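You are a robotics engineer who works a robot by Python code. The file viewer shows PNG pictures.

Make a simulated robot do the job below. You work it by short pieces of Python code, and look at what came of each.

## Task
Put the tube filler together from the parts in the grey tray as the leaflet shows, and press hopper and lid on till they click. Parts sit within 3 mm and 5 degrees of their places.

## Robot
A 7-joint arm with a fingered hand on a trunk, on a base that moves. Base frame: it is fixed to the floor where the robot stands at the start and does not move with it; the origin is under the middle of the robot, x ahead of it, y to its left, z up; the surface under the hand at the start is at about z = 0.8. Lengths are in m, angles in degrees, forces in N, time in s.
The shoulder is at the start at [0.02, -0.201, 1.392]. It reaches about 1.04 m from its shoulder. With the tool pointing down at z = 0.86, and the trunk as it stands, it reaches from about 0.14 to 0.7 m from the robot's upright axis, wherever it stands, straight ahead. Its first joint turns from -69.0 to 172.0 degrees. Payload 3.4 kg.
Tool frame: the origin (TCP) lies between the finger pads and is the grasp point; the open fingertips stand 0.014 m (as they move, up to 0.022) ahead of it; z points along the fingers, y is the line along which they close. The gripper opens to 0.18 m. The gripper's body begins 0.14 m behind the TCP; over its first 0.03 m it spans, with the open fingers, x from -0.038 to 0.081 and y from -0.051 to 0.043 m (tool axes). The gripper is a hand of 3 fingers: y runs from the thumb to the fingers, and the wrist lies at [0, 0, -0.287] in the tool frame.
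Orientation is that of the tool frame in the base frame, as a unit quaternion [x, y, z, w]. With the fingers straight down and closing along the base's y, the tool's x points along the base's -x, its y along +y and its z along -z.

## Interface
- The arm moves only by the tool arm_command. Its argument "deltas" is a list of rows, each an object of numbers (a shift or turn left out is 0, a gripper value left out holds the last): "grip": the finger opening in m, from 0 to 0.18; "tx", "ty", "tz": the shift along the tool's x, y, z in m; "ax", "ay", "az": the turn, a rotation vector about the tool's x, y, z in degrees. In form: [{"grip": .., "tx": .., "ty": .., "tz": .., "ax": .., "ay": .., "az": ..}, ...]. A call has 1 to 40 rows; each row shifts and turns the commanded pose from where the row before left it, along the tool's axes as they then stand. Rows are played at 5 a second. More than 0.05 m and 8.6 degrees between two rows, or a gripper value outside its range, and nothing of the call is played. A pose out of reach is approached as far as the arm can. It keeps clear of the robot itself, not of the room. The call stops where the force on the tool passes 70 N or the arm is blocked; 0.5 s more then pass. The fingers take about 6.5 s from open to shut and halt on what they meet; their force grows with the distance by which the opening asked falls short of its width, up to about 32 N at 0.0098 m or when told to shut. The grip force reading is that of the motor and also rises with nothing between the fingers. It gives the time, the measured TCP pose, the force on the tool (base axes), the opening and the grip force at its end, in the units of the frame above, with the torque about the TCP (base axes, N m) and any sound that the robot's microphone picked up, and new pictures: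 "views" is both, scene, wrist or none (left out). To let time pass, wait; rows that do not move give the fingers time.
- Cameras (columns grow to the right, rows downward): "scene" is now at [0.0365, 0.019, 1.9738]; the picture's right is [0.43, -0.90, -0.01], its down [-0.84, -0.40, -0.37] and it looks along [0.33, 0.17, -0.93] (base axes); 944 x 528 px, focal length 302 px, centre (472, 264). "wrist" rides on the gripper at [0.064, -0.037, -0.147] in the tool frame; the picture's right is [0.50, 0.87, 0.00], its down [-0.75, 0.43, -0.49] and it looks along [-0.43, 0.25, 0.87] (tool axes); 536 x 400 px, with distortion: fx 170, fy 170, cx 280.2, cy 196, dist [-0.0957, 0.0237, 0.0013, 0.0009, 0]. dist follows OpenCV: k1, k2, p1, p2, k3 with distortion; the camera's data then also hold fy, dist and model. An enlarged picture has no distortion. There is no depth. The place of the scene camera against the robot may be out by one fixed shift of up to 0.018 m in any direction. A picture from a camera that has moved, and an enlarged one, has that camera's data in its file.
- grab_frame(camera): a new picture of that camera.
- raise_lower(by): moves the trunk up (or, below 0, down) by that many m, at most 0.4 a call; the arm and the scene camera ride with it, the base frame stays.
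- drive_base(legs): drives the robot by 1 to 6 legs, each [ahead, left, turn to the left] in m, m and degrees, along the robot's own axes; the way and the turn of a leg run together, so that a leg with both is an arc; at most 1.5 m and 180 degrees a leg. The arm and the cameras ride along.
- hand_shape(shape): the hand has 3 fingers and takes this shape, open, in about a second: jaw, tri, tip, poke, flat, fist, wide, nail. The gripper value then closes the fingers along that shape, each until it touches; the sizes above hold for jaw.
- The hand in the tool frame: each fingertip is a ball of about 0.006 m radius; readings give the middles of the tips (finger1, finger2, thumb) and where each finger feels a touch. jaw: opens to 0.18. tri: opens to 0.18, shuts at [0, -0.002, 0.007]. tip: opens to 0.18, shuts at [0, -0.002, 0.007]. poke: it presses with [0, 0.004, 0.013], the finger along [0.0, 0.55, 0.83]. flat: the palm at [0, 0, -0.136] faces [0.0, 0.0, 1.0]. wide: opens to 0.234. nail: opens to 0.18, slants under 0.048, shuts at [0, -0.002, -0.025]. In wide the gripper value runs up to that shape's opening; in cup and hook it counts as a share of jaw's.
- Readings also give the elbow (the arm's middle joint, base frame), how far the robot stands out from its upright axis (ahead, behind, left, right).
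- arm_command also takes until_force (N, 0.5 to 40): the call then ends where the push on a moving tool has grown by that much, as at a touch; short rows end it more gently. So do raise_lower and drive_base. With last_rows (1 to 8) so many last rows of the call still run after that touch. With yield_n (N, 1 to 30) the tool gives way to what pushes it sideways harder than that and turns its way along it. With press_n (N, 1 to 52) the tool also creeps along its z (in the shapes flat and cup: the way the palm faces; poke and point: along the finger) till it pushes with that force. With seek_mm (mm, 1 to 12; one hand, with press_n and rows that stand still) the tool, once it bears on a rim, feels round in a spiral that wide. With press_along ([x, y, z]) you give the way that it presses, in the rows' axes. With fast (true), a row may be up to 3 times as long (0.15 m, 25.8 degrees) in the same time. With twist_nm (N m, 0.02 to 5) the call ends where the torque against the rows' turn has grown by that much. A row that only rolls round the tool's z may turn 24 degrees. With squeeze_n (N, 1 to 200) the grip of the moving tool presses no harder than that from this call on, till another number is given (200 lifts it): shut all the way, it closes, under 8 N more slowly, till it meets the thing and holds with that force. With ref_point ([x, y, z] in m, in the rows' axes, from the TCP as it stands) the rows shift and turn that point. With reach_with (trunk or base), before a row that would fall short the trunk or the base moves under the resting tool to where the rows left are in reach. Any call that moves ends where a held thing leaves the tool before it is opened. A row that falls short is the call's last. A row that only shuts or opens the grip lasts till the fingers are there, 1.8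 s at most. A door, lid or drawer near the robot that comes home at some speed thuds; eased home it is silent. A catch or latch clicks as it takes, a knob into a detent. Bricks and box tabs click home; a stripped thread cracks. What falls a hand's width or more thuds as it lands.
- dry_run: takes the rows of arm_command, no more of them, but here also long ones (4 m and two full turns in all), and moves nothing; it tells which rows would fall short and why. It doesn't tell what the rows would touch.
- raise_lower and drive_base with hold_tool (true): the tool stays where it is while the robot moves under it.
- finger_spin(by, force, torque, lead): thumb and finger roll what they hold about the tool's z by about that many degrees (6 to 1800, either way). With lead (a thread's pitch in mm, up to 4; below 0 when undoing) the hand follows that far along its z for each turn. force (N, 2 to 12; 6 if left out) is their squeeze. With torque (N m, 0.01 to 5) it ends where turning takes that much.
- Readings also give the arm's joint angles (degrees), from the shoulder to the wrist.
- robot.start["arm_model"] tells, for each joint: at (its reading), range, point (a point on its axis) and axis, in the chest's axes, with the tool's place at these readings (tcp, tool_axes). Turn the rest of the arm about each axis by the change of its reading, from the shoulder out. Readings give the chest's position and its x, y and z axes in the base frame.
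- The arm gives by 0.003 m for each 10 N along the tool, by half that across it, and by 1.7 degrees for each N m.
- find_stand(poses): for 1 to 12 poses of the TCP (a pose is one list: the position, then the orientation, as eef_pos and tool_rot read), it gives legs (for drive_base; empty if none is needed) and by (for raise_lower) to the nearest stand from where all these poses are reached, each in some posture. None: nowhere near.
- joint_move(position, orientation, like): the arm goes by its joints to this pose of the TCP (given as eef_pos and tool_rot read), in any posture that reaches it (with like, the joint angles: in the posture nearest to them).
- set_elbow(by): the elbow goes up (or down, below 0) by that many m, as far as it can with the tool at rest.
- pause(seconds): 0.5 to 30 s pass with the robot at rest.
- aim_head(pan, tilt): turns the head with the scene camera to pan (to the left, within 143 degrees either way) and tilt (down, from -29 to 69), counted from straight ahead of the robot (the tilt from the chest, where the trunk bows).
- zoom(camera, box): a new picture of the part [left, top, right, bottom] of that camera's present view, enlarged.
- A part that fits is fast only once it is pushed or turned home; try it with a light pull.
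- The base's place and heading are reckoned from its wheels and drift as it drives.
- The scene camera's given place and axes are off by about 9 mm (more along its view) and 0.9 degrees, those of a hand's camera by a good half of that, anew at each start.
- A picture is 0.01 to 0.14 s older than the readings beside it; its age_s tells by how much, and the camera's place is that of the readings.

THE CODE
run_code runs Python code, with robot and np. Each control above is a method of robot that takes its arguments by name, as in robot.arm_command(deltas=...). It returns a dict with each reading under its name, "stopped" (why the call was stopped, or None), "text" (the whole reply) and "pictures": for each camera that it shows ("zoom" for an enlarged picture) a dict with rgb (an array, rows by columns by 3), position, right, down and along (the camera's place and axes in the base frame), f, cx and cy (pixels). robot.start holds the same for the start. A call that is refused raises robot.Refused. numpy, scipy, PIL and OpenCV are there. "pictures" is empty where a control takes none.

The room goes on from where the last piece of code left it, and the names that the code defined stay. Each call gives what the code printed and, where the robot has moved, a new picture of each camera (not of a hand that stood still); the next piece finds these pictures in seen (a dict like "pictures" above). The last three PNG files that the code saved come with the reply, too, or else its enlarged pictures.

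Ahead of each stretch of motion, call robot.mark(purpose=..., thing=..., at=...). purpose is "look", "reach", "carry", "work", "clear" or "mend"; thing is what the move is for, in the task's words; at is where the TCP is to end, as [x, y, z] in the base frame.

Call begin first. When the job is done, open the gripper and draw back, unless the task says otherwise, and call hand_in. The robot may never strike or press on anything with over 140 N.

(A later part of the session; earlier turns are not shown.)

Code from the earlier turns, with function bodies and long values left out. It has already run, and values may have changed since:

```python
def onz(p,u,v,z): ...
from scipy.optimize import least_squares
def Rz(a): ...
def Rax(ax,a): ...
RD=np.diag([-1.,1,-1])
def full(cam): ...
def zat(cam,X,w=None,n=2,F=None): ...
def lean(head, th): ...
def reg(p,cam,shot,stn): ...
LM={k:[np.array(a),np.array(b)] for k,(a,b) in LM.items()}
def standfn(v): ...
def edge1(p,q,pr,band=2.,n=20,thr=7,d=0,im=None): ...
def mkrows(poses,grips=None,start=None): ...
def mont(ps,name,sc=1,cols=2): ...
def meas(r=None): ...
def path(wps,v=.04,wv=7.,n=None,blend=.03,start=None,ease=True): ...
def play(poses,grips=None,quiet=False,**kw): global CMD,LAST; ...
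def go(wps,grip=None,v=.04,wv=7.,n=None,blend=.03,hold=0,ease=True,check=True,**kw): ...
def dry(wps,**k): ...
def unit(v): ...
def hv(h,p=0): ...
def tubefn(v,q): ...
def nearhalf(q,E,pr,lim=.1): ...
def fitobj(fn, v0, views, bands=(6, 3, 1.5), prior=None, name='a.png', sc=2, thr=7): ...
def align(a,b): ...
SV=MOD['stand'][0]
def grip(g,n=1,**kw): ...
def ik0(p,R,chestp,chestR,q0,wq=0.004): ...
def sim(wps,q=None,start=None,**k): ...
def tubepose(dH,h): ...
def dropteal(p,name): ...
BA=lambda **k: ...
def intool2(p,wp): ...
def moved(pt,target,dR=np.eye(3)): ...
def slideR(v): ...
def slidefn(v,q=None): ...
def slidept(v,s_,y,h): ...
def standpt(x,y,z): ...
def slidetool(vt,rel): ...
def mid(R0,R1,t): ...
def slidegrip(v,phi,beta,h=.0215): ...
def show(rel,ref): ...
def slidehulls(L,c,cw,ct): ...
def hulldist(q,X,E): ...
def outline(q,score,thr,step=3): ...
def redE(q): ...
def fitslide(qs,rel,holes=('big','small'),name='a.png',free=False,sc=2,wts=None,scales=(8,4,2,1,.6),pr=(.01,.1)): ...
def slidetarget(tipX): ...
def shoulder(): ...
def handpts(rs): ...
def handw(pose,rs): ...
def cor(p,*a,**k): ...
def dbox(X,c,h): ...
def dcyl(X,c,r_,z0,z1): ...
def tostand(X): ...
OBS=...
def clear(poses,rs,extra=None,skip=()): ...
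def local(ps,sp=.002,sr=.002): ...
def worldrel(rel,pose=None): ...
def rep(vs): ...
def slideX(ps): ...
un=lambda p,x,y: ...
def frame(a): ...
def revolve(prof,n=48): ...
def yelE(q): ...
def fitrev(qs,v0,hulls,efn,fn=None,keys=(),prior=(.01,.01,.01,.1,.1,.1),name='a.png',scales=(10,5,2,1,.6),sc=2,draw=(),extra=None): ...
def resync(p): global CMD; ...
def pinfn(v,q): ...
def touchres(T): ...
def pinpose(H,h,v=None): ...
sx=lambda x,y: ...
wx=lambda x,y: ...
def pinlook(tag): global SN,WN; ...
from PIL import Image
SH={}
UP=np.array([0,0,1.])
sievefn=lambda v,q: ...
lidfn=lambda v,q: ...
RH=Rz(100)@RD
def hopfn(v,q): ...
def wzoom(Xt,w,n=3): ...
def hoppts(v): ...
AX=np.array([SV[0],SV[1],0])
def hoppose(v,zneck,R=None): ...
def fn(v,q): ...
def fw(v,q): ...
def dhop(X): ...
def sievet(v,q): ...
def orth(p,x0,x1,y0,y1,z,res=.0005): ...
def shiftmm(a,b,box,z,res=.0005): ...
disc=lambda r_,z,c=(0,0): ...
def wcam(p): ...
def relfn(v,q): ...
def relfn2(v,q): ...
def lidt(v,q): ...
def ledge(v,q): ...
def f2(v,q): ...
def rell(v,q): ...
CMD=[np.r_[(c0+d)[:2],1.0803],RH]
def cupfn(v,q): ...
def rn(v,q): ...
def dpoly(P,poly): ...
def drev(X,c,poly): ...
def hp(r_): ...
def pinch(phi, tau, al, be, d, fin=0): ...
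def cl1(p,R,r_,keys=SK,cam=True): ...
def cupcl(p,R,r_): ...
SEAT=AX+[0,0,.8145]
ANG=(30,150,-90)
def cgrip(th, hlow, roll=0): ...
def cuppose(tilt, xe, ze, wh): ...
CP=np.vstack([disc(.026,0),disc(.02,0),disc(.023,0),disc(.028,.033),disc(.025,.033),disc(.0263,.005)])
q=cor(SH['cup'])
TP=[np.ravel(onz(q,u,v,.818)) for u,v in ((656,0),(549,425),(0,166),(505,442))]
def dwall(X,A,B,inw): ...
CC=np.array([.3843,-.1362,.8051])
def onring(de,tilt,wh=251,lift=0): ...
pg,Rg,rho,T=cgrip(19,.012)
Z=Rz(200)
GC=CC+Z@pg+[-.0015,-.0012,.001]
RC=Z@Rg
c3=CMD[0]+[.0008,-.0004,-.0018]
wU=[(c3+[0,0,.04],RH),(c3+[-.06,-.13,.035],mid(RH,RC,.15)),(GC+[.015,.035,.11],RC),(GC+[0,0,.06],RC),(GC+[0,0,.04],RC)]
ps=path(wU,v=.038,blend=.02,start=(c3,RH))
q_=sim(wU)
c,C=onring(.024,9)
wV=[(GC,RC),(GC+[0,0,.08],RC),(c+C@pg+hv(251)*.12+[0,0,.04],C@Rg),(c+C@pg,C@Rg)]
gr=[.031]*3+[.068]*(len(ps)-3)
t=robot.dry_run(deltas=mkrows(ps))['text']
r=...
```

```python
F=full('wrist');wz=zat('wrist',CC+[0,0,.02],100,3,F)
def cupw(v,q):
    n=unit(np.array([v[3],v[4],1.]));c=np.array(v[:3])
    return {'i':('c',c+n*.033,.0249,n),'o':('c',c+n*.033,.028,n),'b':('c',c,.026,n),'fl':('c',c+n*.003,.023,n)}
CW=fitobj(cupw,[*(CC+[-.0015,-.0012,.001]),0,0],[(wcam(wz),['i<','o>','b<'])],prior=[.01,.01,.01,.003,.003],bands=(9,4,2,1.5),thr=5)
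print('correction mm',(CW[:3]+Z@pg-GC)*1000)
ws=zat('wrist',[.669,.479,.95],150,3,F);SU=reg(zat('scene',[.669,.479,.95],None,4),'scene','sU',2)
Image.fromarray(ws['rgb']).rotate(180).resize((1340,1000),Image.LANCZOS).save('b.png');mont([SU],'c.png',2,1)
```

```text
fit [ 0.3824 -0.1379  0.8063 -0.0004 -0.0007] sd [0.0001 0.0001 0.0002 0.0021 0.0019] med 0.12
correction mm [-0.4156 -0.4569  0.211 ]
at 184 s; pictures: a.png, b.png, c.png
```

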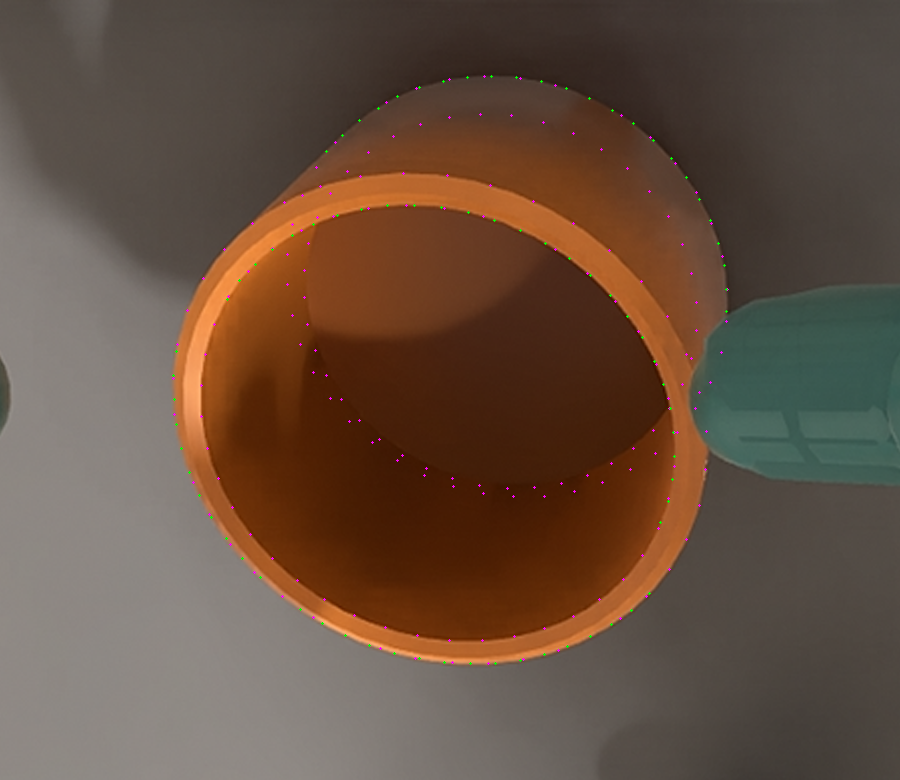

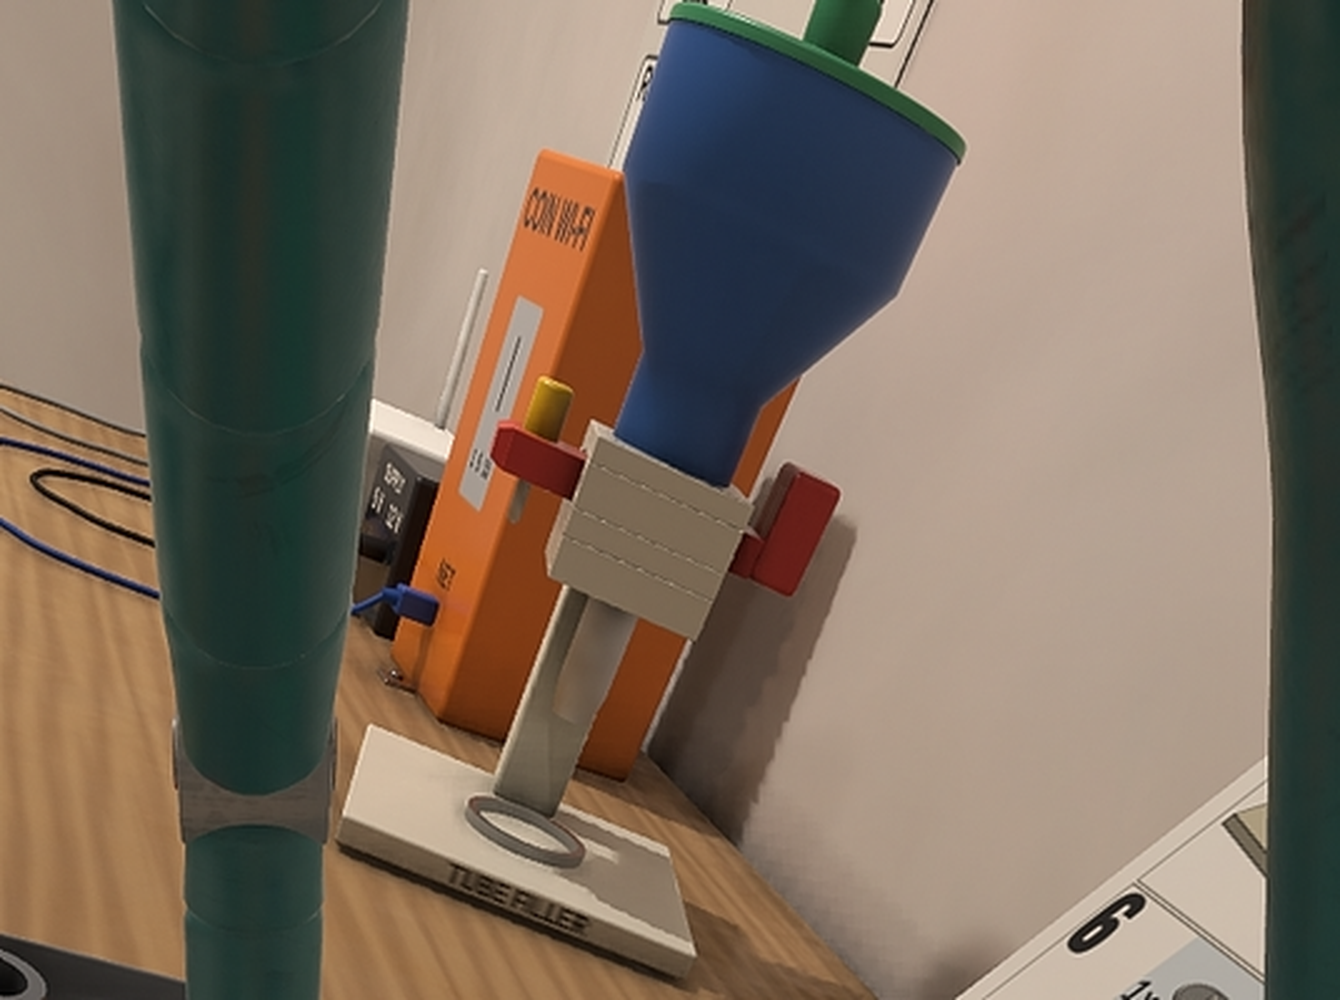

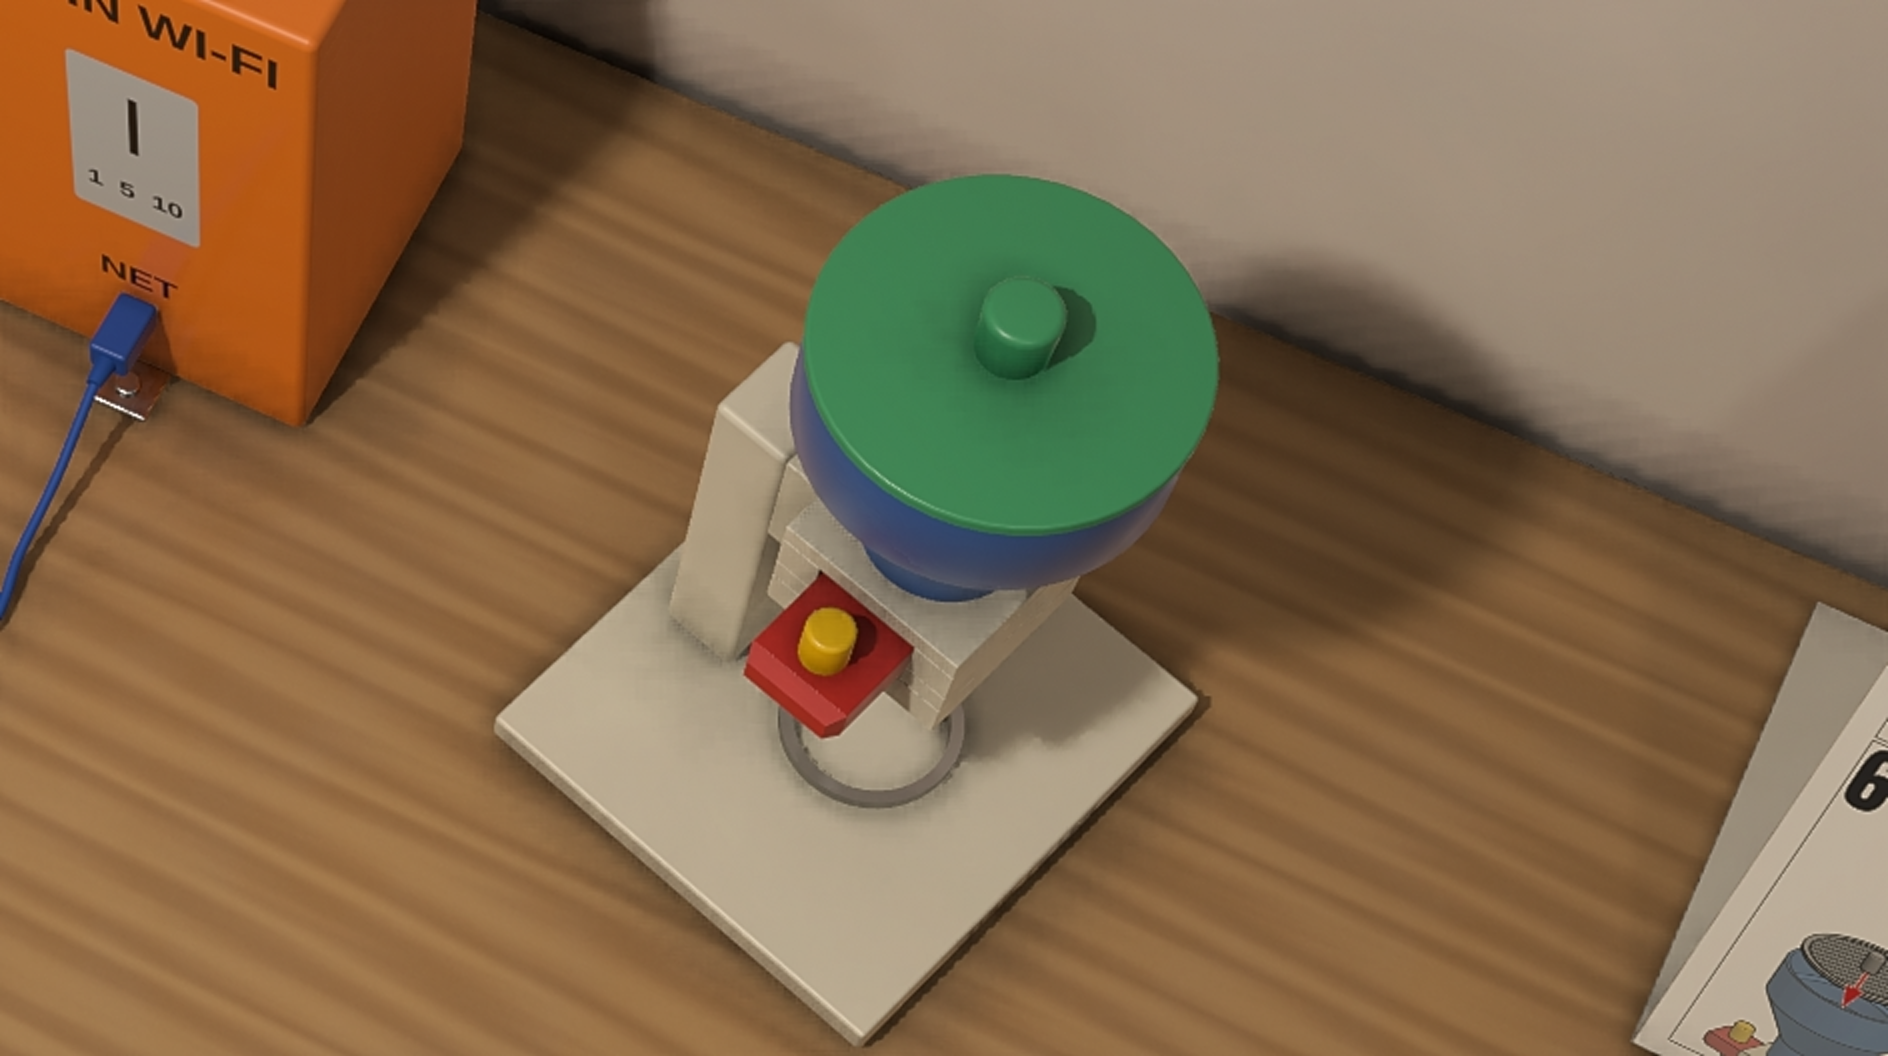

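```python
G=CW[:3]+Z@pg
robot.mark(purpose='reach',thing='cup',at=G.tolist())
r=go([(G,RC)],grip=.068,v=.012,quiet=True);print(r['stopped'],r['ft_force'],r['finger_gap'],r['finger_force'],r.get('touch'))
if not r['stopped'] and r['finger_force']<1 and abs(r['ft_force'][2])<2.5:
    r=grip(0.0,2,squeeze_n=3)
wz=wzoom([0,0,.01],115)
CW1=fitobj(cupw,CW,[(wcam(wz),['i<','o>','b<'])],prior=[.01,.01,.01,.1,.1],bands=(12,6,3,1.5),thr=5)
```

```text
None [0.3, 0.2, 0.6] 0.068 0.1 None
time: 187.2
eef_pos: [0.3818, -0.1384, 0.8361]
tool_rot: [-0.417, 0.894, -0.013, 0.164]
ft_force: [-0.4, -0.2, 1.1]
mean force: [0.32, -0.03, -0.01]
wrist_torque: [0.04, 0.01, 0.01]
finger_gap: 0.0529
finger_force: 2.8
fingertips: [[0.0295, 0.0167, 0.0065], [-0.0272, 0.0164, 0.0067], [-0.0008, -0.0329, 0.0063]]
touch: [[0.025, 0.0156, 0.0088], [-0.0235, 0.0137, 0.0059], [0.0011, -0.0277, 0.0058]]
joint angles: [44.7, 96.7, -97.5, 93.0, -64.0, 21.6, 14.5]
elbow: [0.0555, -0.1695, 1.3809]
joints allow a turn about the tool's z of: [160.0, -180.0]
robot x, y, heading: [0.0456, 0.4169, -0.0]
chest position: [0.048, 0.4094, 1.3728]
stopped: None | meas-cmd mm [ 1.8  0.3 -0.1] deg [0.12 0.11 0.04]
fit [ 0.381  -0.1381  0.8052 -0.0146 -0.0096] sd [0.0001 0.0001 0.0002 0.0032 0.0024] med 0.2
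at 187 s; pictures: scene, wrist, a.png
```

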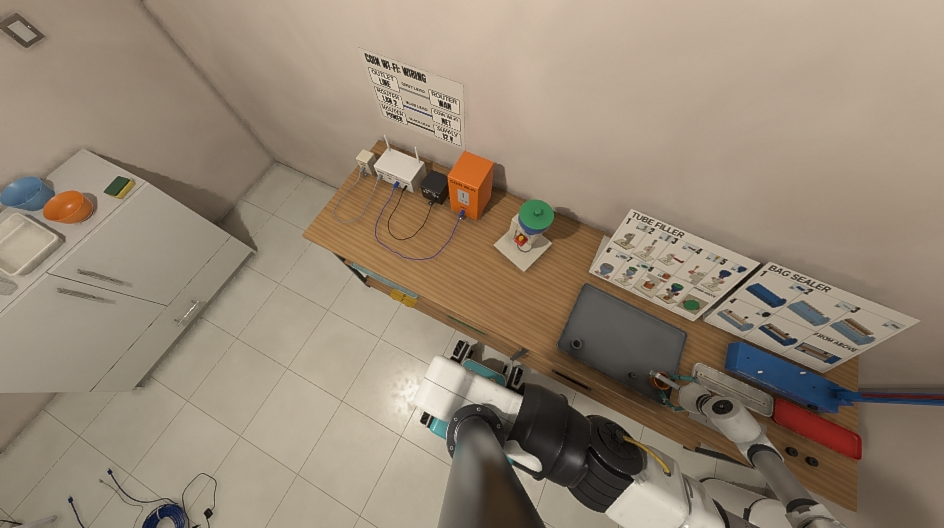

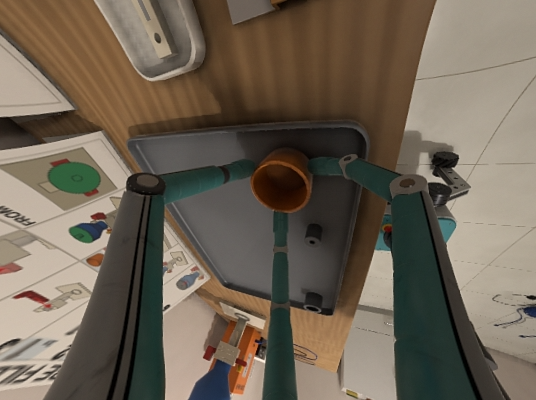

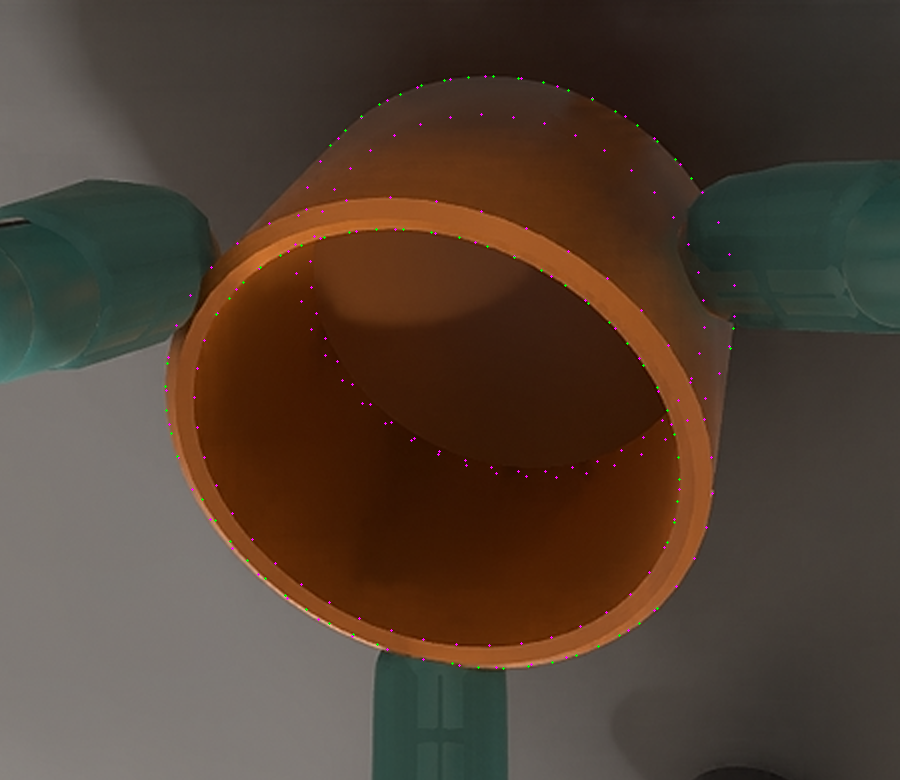

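```python
def inhand(v):
    R=meas()[1];return R.T@(np.array(v[:3])-CMD[0]),R.T@unit(np.array([v[3],v[4],1.]))
ct,nt=inhand(CW1);print(ct,nt,np.degrees(np.arccos(-nt[2])))
RP=onring(.024,9)[1]@Rg;U_=hv(251)
cpt=ct+CP@align(UP,nt).T
pP=SEAT+U_*.05+[0,0,.016]-RP@ct;c0=CMD[0].copy()
wV=[(c0+[0,0,.055],RC),(pP+U_*.10+[0,0,.03],RP),(pP,RP)]
ps=path(wV,v=.034,blend=.025);print(len(ps));cl=clear(ps[1:],.033,cpt,skip=('tray',))
if min(cl.values())>6:
    robot.mark(purpose='carry',thing='cup',at=(pP-U_*.026-[0,0,.009]).tolist())
    r=go(wV,v=.034,blend=.025)
    wz=wzoom([-.012,-.004,.02],165,4)
    ss=reg(zat('scene',[.655,.44,.9],None,4),'scene','sV',2)
    mont([wz],'a.png',2.5,1);mont([ss],'b.png',2,1)
```

```text
[0.0076 0.0046 0.0297] [-0.2664 -0.1554 -0.9513] 17.96155890577308
24
clearance mm {'head': 11.7, 'column': 59.4, 'collar': 54.1, 'wall': 179.7, 'leaflet': 94.4, 'hopper': 31.6, 'table': 26.0, 'sealer': 192.0, 'slide': 27.9, 'pin': 37.0, 'nozzle': 17.7, 'ring': 14.1, 'plate': 11.5, 'floor': 20.9, 'holder': 39.7}
time: 193.3
eef_pos: [0.6501, 0.4268, 0.8615]
tool_rot: [0.747, -0.619, -0.085, -0.227]
ft_force: [-0.3, 0.8, 0.7]
wrist_torque: [-0.03, -0.01, -0.01]
finger_gap: 0.0536
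finger_force: 2.9
fingertips: [[0.0296, 0.0154, 0.0074], [-0.0283, 0.0162, 0.0067], [-0.0008, -0.0329, 0.0063]]
touch: [[0.0252, 0.0134, 0.0082], [-0.0229, 0.0143, 0.0062], [0.0004, -0.0275, 0.0058]]
joint angles: [60.8, 30.8, -82.8, 71.7, -95.0, 50.8, 23.6]
elbow: [0.3692, 0.0481, 1.205]
joints allow a turn about the tool's z of: [150.0, -190.0]
robot x, y, heading: [0.0456, 0.4169, -0.0]
chest position: [0.0516, 0.413, 1.3711]
stopped: None | meas-cmd mm [-0.8  0.5  0.6] deg [ 0.08  0.06 -0.27]
at 193 s; pictures: scene, wrist, a.png, b.png
```

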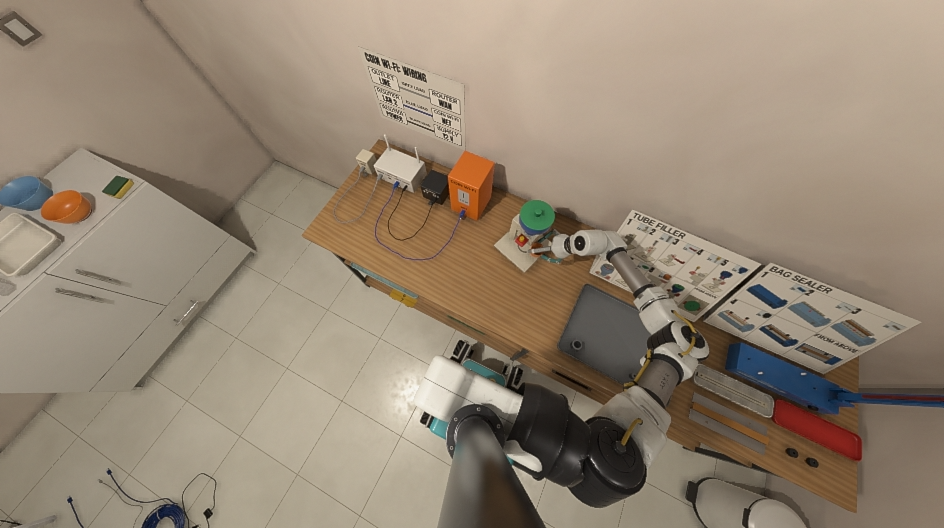

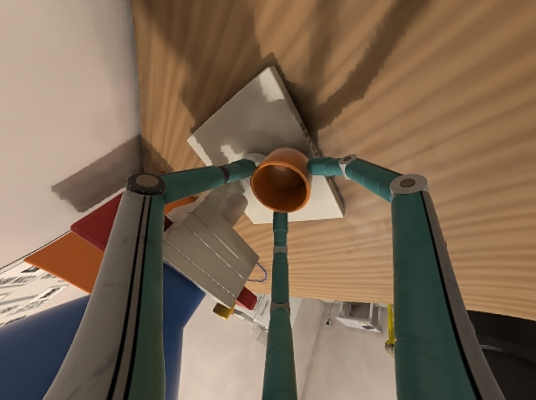

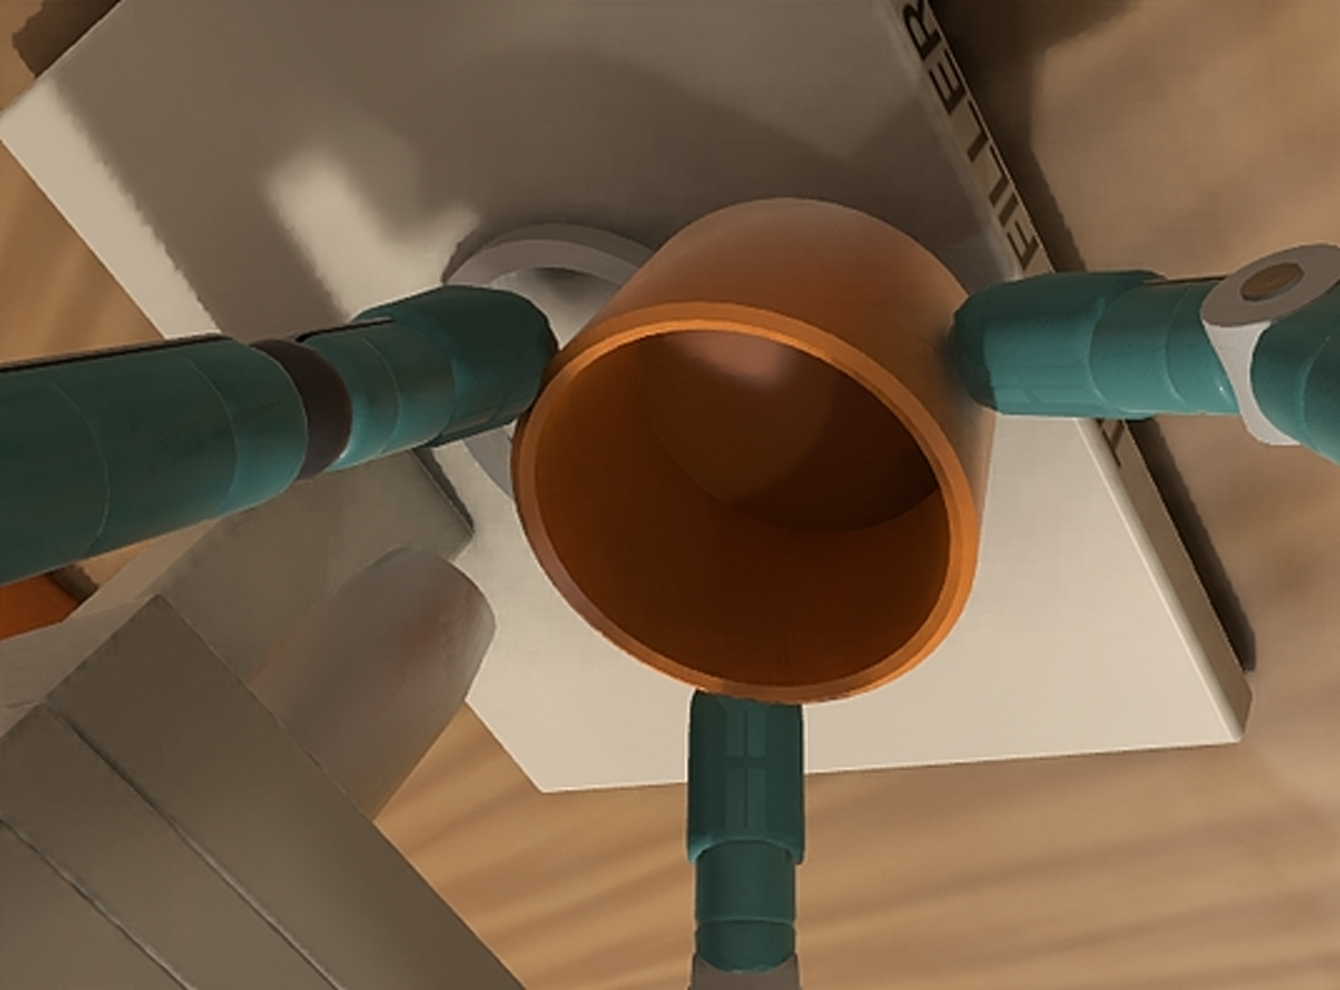

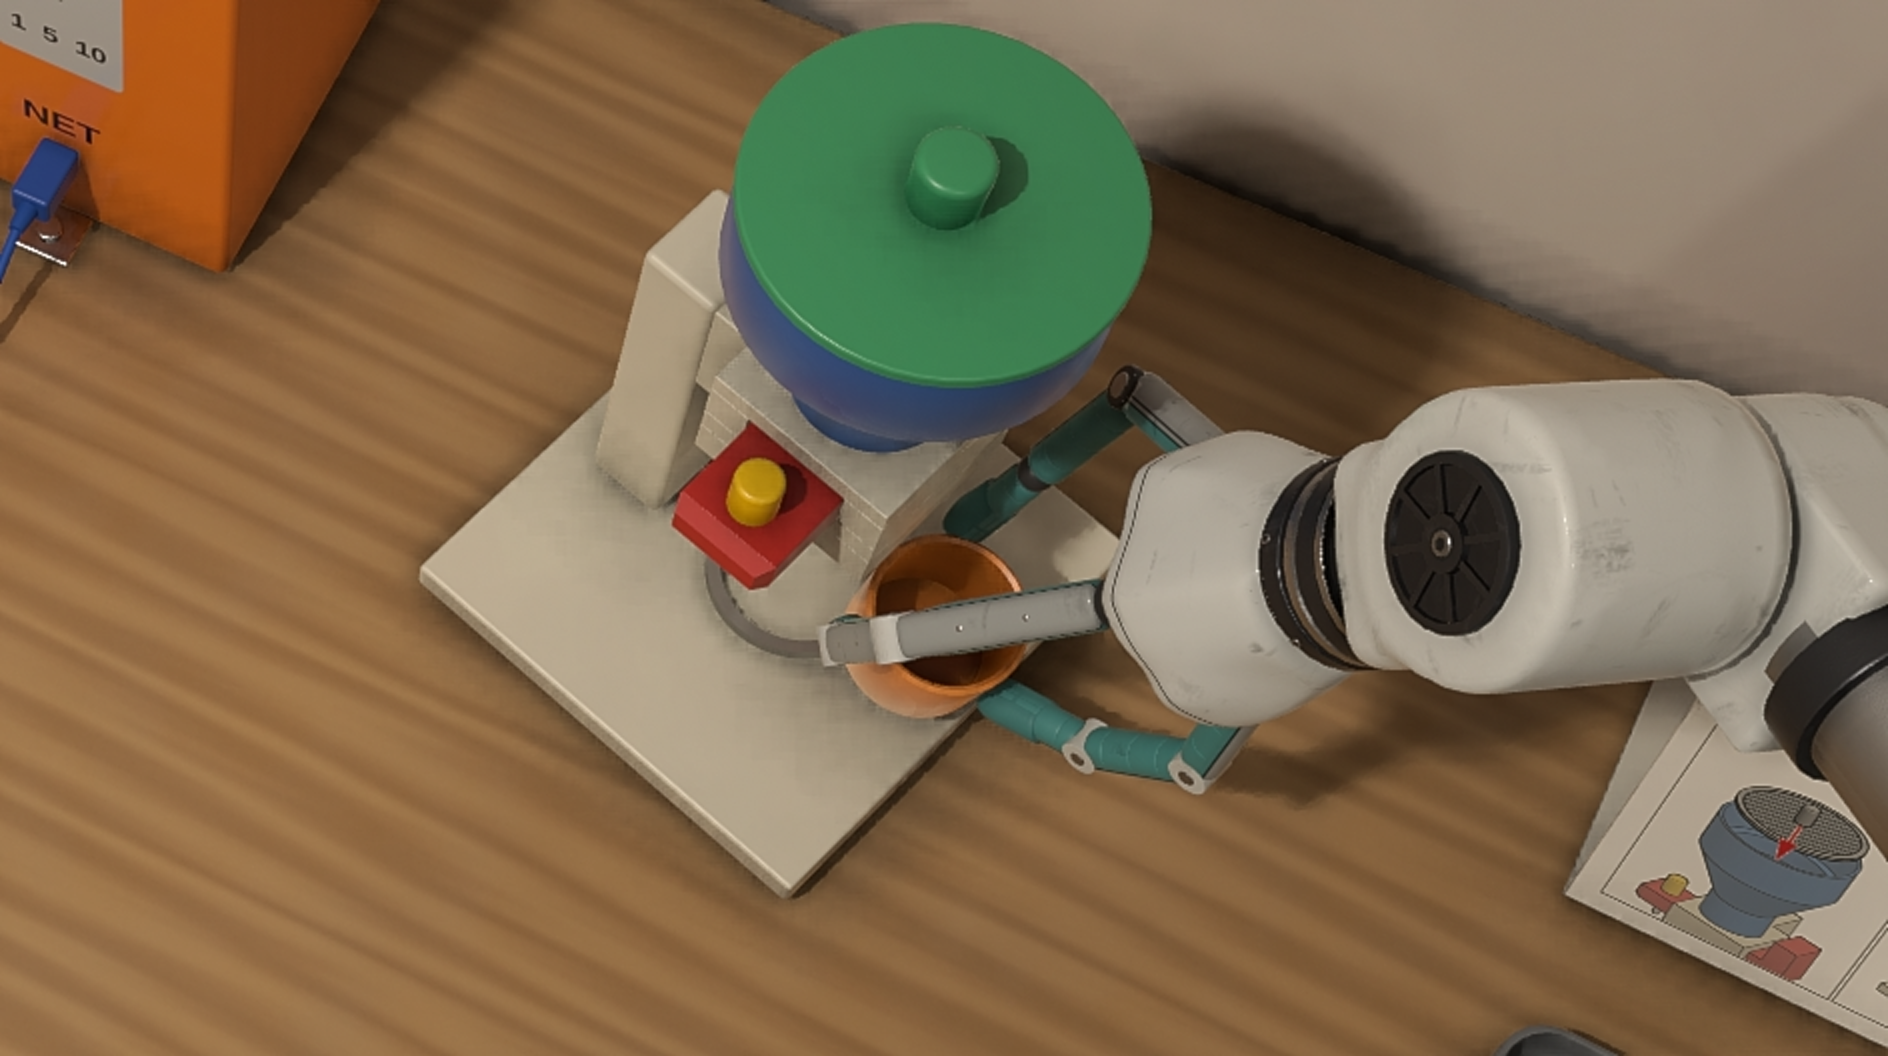

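```python
wh_=zat('wrist',[.669,.46,.915],230,3)
def shp(pr,o):
    if pr[0]=='c': return ('c',pr[1]+o,pr[2],UP)
    if pr[0]=='l': return ('l',pr[1]+o,pr[2]+o)
    return pr
SP={k:v for k,v in standfn(SV).items() if k in('tF','bF','vFL','vFR','tL','bL')}
SP.update(ri=('c',AX+[0,0,.8196],.0274),ro=('c',AX+[0,0,.8196],.0319),rb=('c',AX+[0,0,.8145],.0319),nz=('c',AX+[0,0,.8665],.0095))
def both(v,q):
    o=np.array(v[5:8]) if q['id']=='w' else np.r_[v[8:10],0]
    D={k:shp(p,o) for k,p in SP.items()};D.update(cupw([*(SEAT+o+v[:3]),v[3],v[4]],q));return D
qw=wcam(wz);qh=wcam(wh_);qs=cor(ss);qs['id']='s'
n0=RP@nt;v0=np.array([*(U_*.05+[0,0,.016]),n0[0]/n0[2],n0[1]/n0[2],-.0008,-.0007,0,-.0003,0])
D=both(v0,qw);Er=edge1(qw,qw,D['rb'],4,n=60,thr=4);Er=Er[(Er[:,1]<103)&(Er[:,0]>190)&(Er[:,0]<258)]
D=both(v0,qs);Es=edge1(qs,qs,D['ri'],3,n=60);Es=Es[(Es[:,1]>288)&(Es[:,0]<407)]
B=fitobj(both,v0,[(qw,['i<','o>','b<',('rb',Er)]),(qh,['tF','bF','vFL']),(qs,[('ri',Es),'b<','o>'])],prior=[.01]*3+[.1]*2+[.005]*5,bands=(6,3,1.5),thr=5)
print('cup foot along/lateral/up mm',B[:3]@U_*1000,B[:3]@hv(341)*1000,B[2]*1000,'tilt',np.degrees(np.arctan([B[3:5]@U_[:2],B[3:5]@hv(341)[:2]])))
```

```text
fit [-0.0158 -0.0456  0.0169 -0.0577 -0.1718 -0.0004 -0.0011 -0.0009 -0.0003 -0.0007] sd [0.0001 0.0003 0.0002 0.0043 0.0036 0.0001 0.0002 0.0001 0.0002 0.0003] med 0.25
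cup foot along/lateral/up mm 48.298893468378225 -0.07564303961658599 16.92345114495212 tilt [10.2706  0.0794]
at 193 s; pictures: a.png
```

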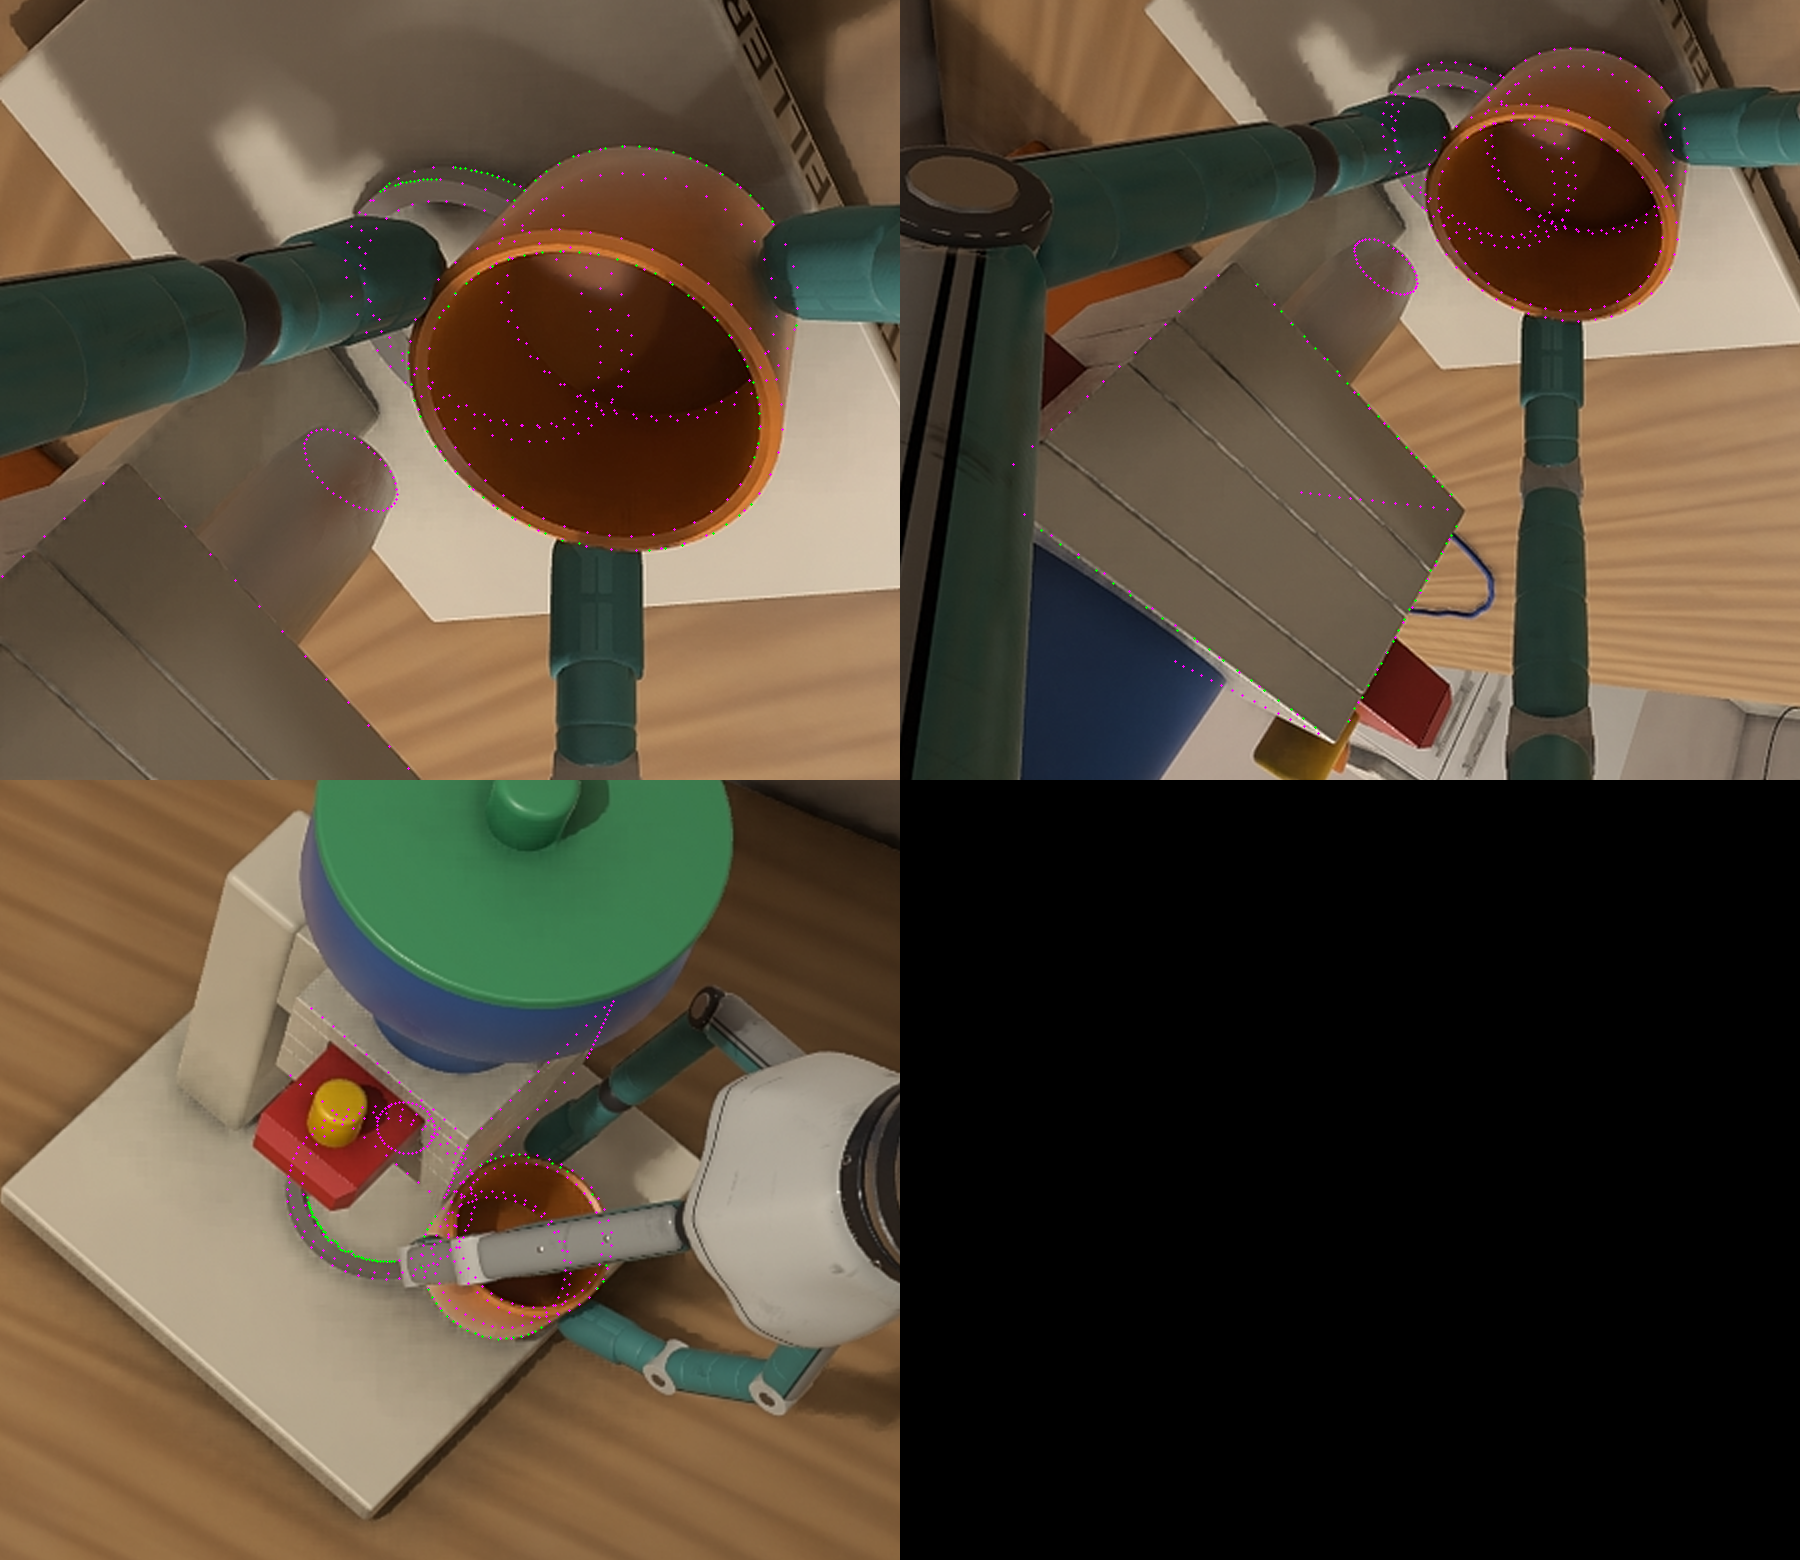

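```python
OF=B[5:8].copy();c0=CMD[0].copy()
ct,nt=inhand([*(SEAT+OF+B[:3]),B[3],B[4]]);cpt=ct+CP@align(UP,nt).T
at=lambda de,h:c0+U_*de+[0,0,h]-B[:3]
wW=[(at(.031,.0095),RP),(at(.0235,.0082),RP),(at(.0235,.0066),RP)]
ps=path(wW,v=.004,blend=.003);print(len(ps))
cl=clear([(p-OF,R) for p,R in ps],.033,cpt,skip=('tray','ring','plate'))
if min(cl.values())>3:
    robot.mark(purpose='carry',thing='cup',at=wW[-1][0].tolist())
    r=play(ps,until_force=3)
    wz=wzoom([-.012,-.004,.02],165,4);wh_=zat('wrist',[.669,.46,.915],260,3)
    ss=reg(zat('scene',[.655,.44,.9],None,4),'scene','sW',2)
    qw=wcam(wz);qh=wcam(wh_);qs=cor(ss);qs['id']='s'
    v0=B.copy();v0[:3]=U_*.0235+[0,0,.0066]
    B2=fitobj(both,v0,[(qw,['i<','o>','b<']),(qh,['bF','vFL']),(qs,['b<','tL'])],prior=[.01]*3+[.1]*2+[.001]*5,bands=(6,3,1.5),thr=5)
    def rep(B): print('cup foot along/lateral/up mm',(np.array([B[:3]@U_,B[:3]@hv(341),B[2]])*1000).round(1),'tilt',np.degrees(np.arctan([B[3:5]@U_[:2],B[3:5]@hv(341)[:2]])).round(1))
    rep(B2)
```

```text
11
clearance mm {'head': 7.7, 'column': 32.9, 'collar': 38.6, 'wall': 171.1, 'leaflet': 112.0, 'hopper': 11.1, 'table': 16.5, 'sealer': 642.8, 'slide': 6.8, 'pin': 15.6, 'nozzle': 4.1, 'floor': 11.4, 'holder': 453.0}
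time: 196.0
eef_pos: [0.6601, 0.4502, 0.8531]
tool_rot: [0.747, -0.619, -0.085, -0.227]
ft_force: [-0.3, -0.2, 0.2]
wrist_torque: [0.0, 0.02, 0.0]
finger_gap: 0.0536
finger_force: 2.5
fingertips: [[0.0285, 0.017, 0.0073], [-0.0283, 0.0162, 0.0067], [-0.0008, -0.0329, 0.0063]]
touch: [[0.0251, 0.0152, 0.0082], [-0.0244, 0.014, 0.006], [0.0013, -0.028, 0.006]]
joint angles: [60.6, 27.0, -82.9, 67.5, -95.2, 50.4, 23.2]
elbow: [0.3802, 0.0695, 1.1999]
joints allow a turn about the tool's z of: [150.0, -190.0]
robot x, y, heading: [0.0456, 0.4169, -0.0]
chest position: [0.0516, 0.4133, 1.3711]
stopped: None | meas-cmd mm [1.  0.5 2.5] deg [ 0.08  0.06 -0.27]
fit [-0.0072 -0.0231  0.0078 -0.0495 -0.1603 -0.001  -0.0007 -0.0016 -0.0007 -0.0001] sd [0.0002 0.0003 0.0002 0.0043 0.0035 0.0002 0.0003 0.0002 0.0002 0.0004] med 0.16
cup foot along/lateral/up mm [24.2  0.7  7.8] tilt [9.5 0.3]
at 196 s; pictures: scene, wrist, a.png
```

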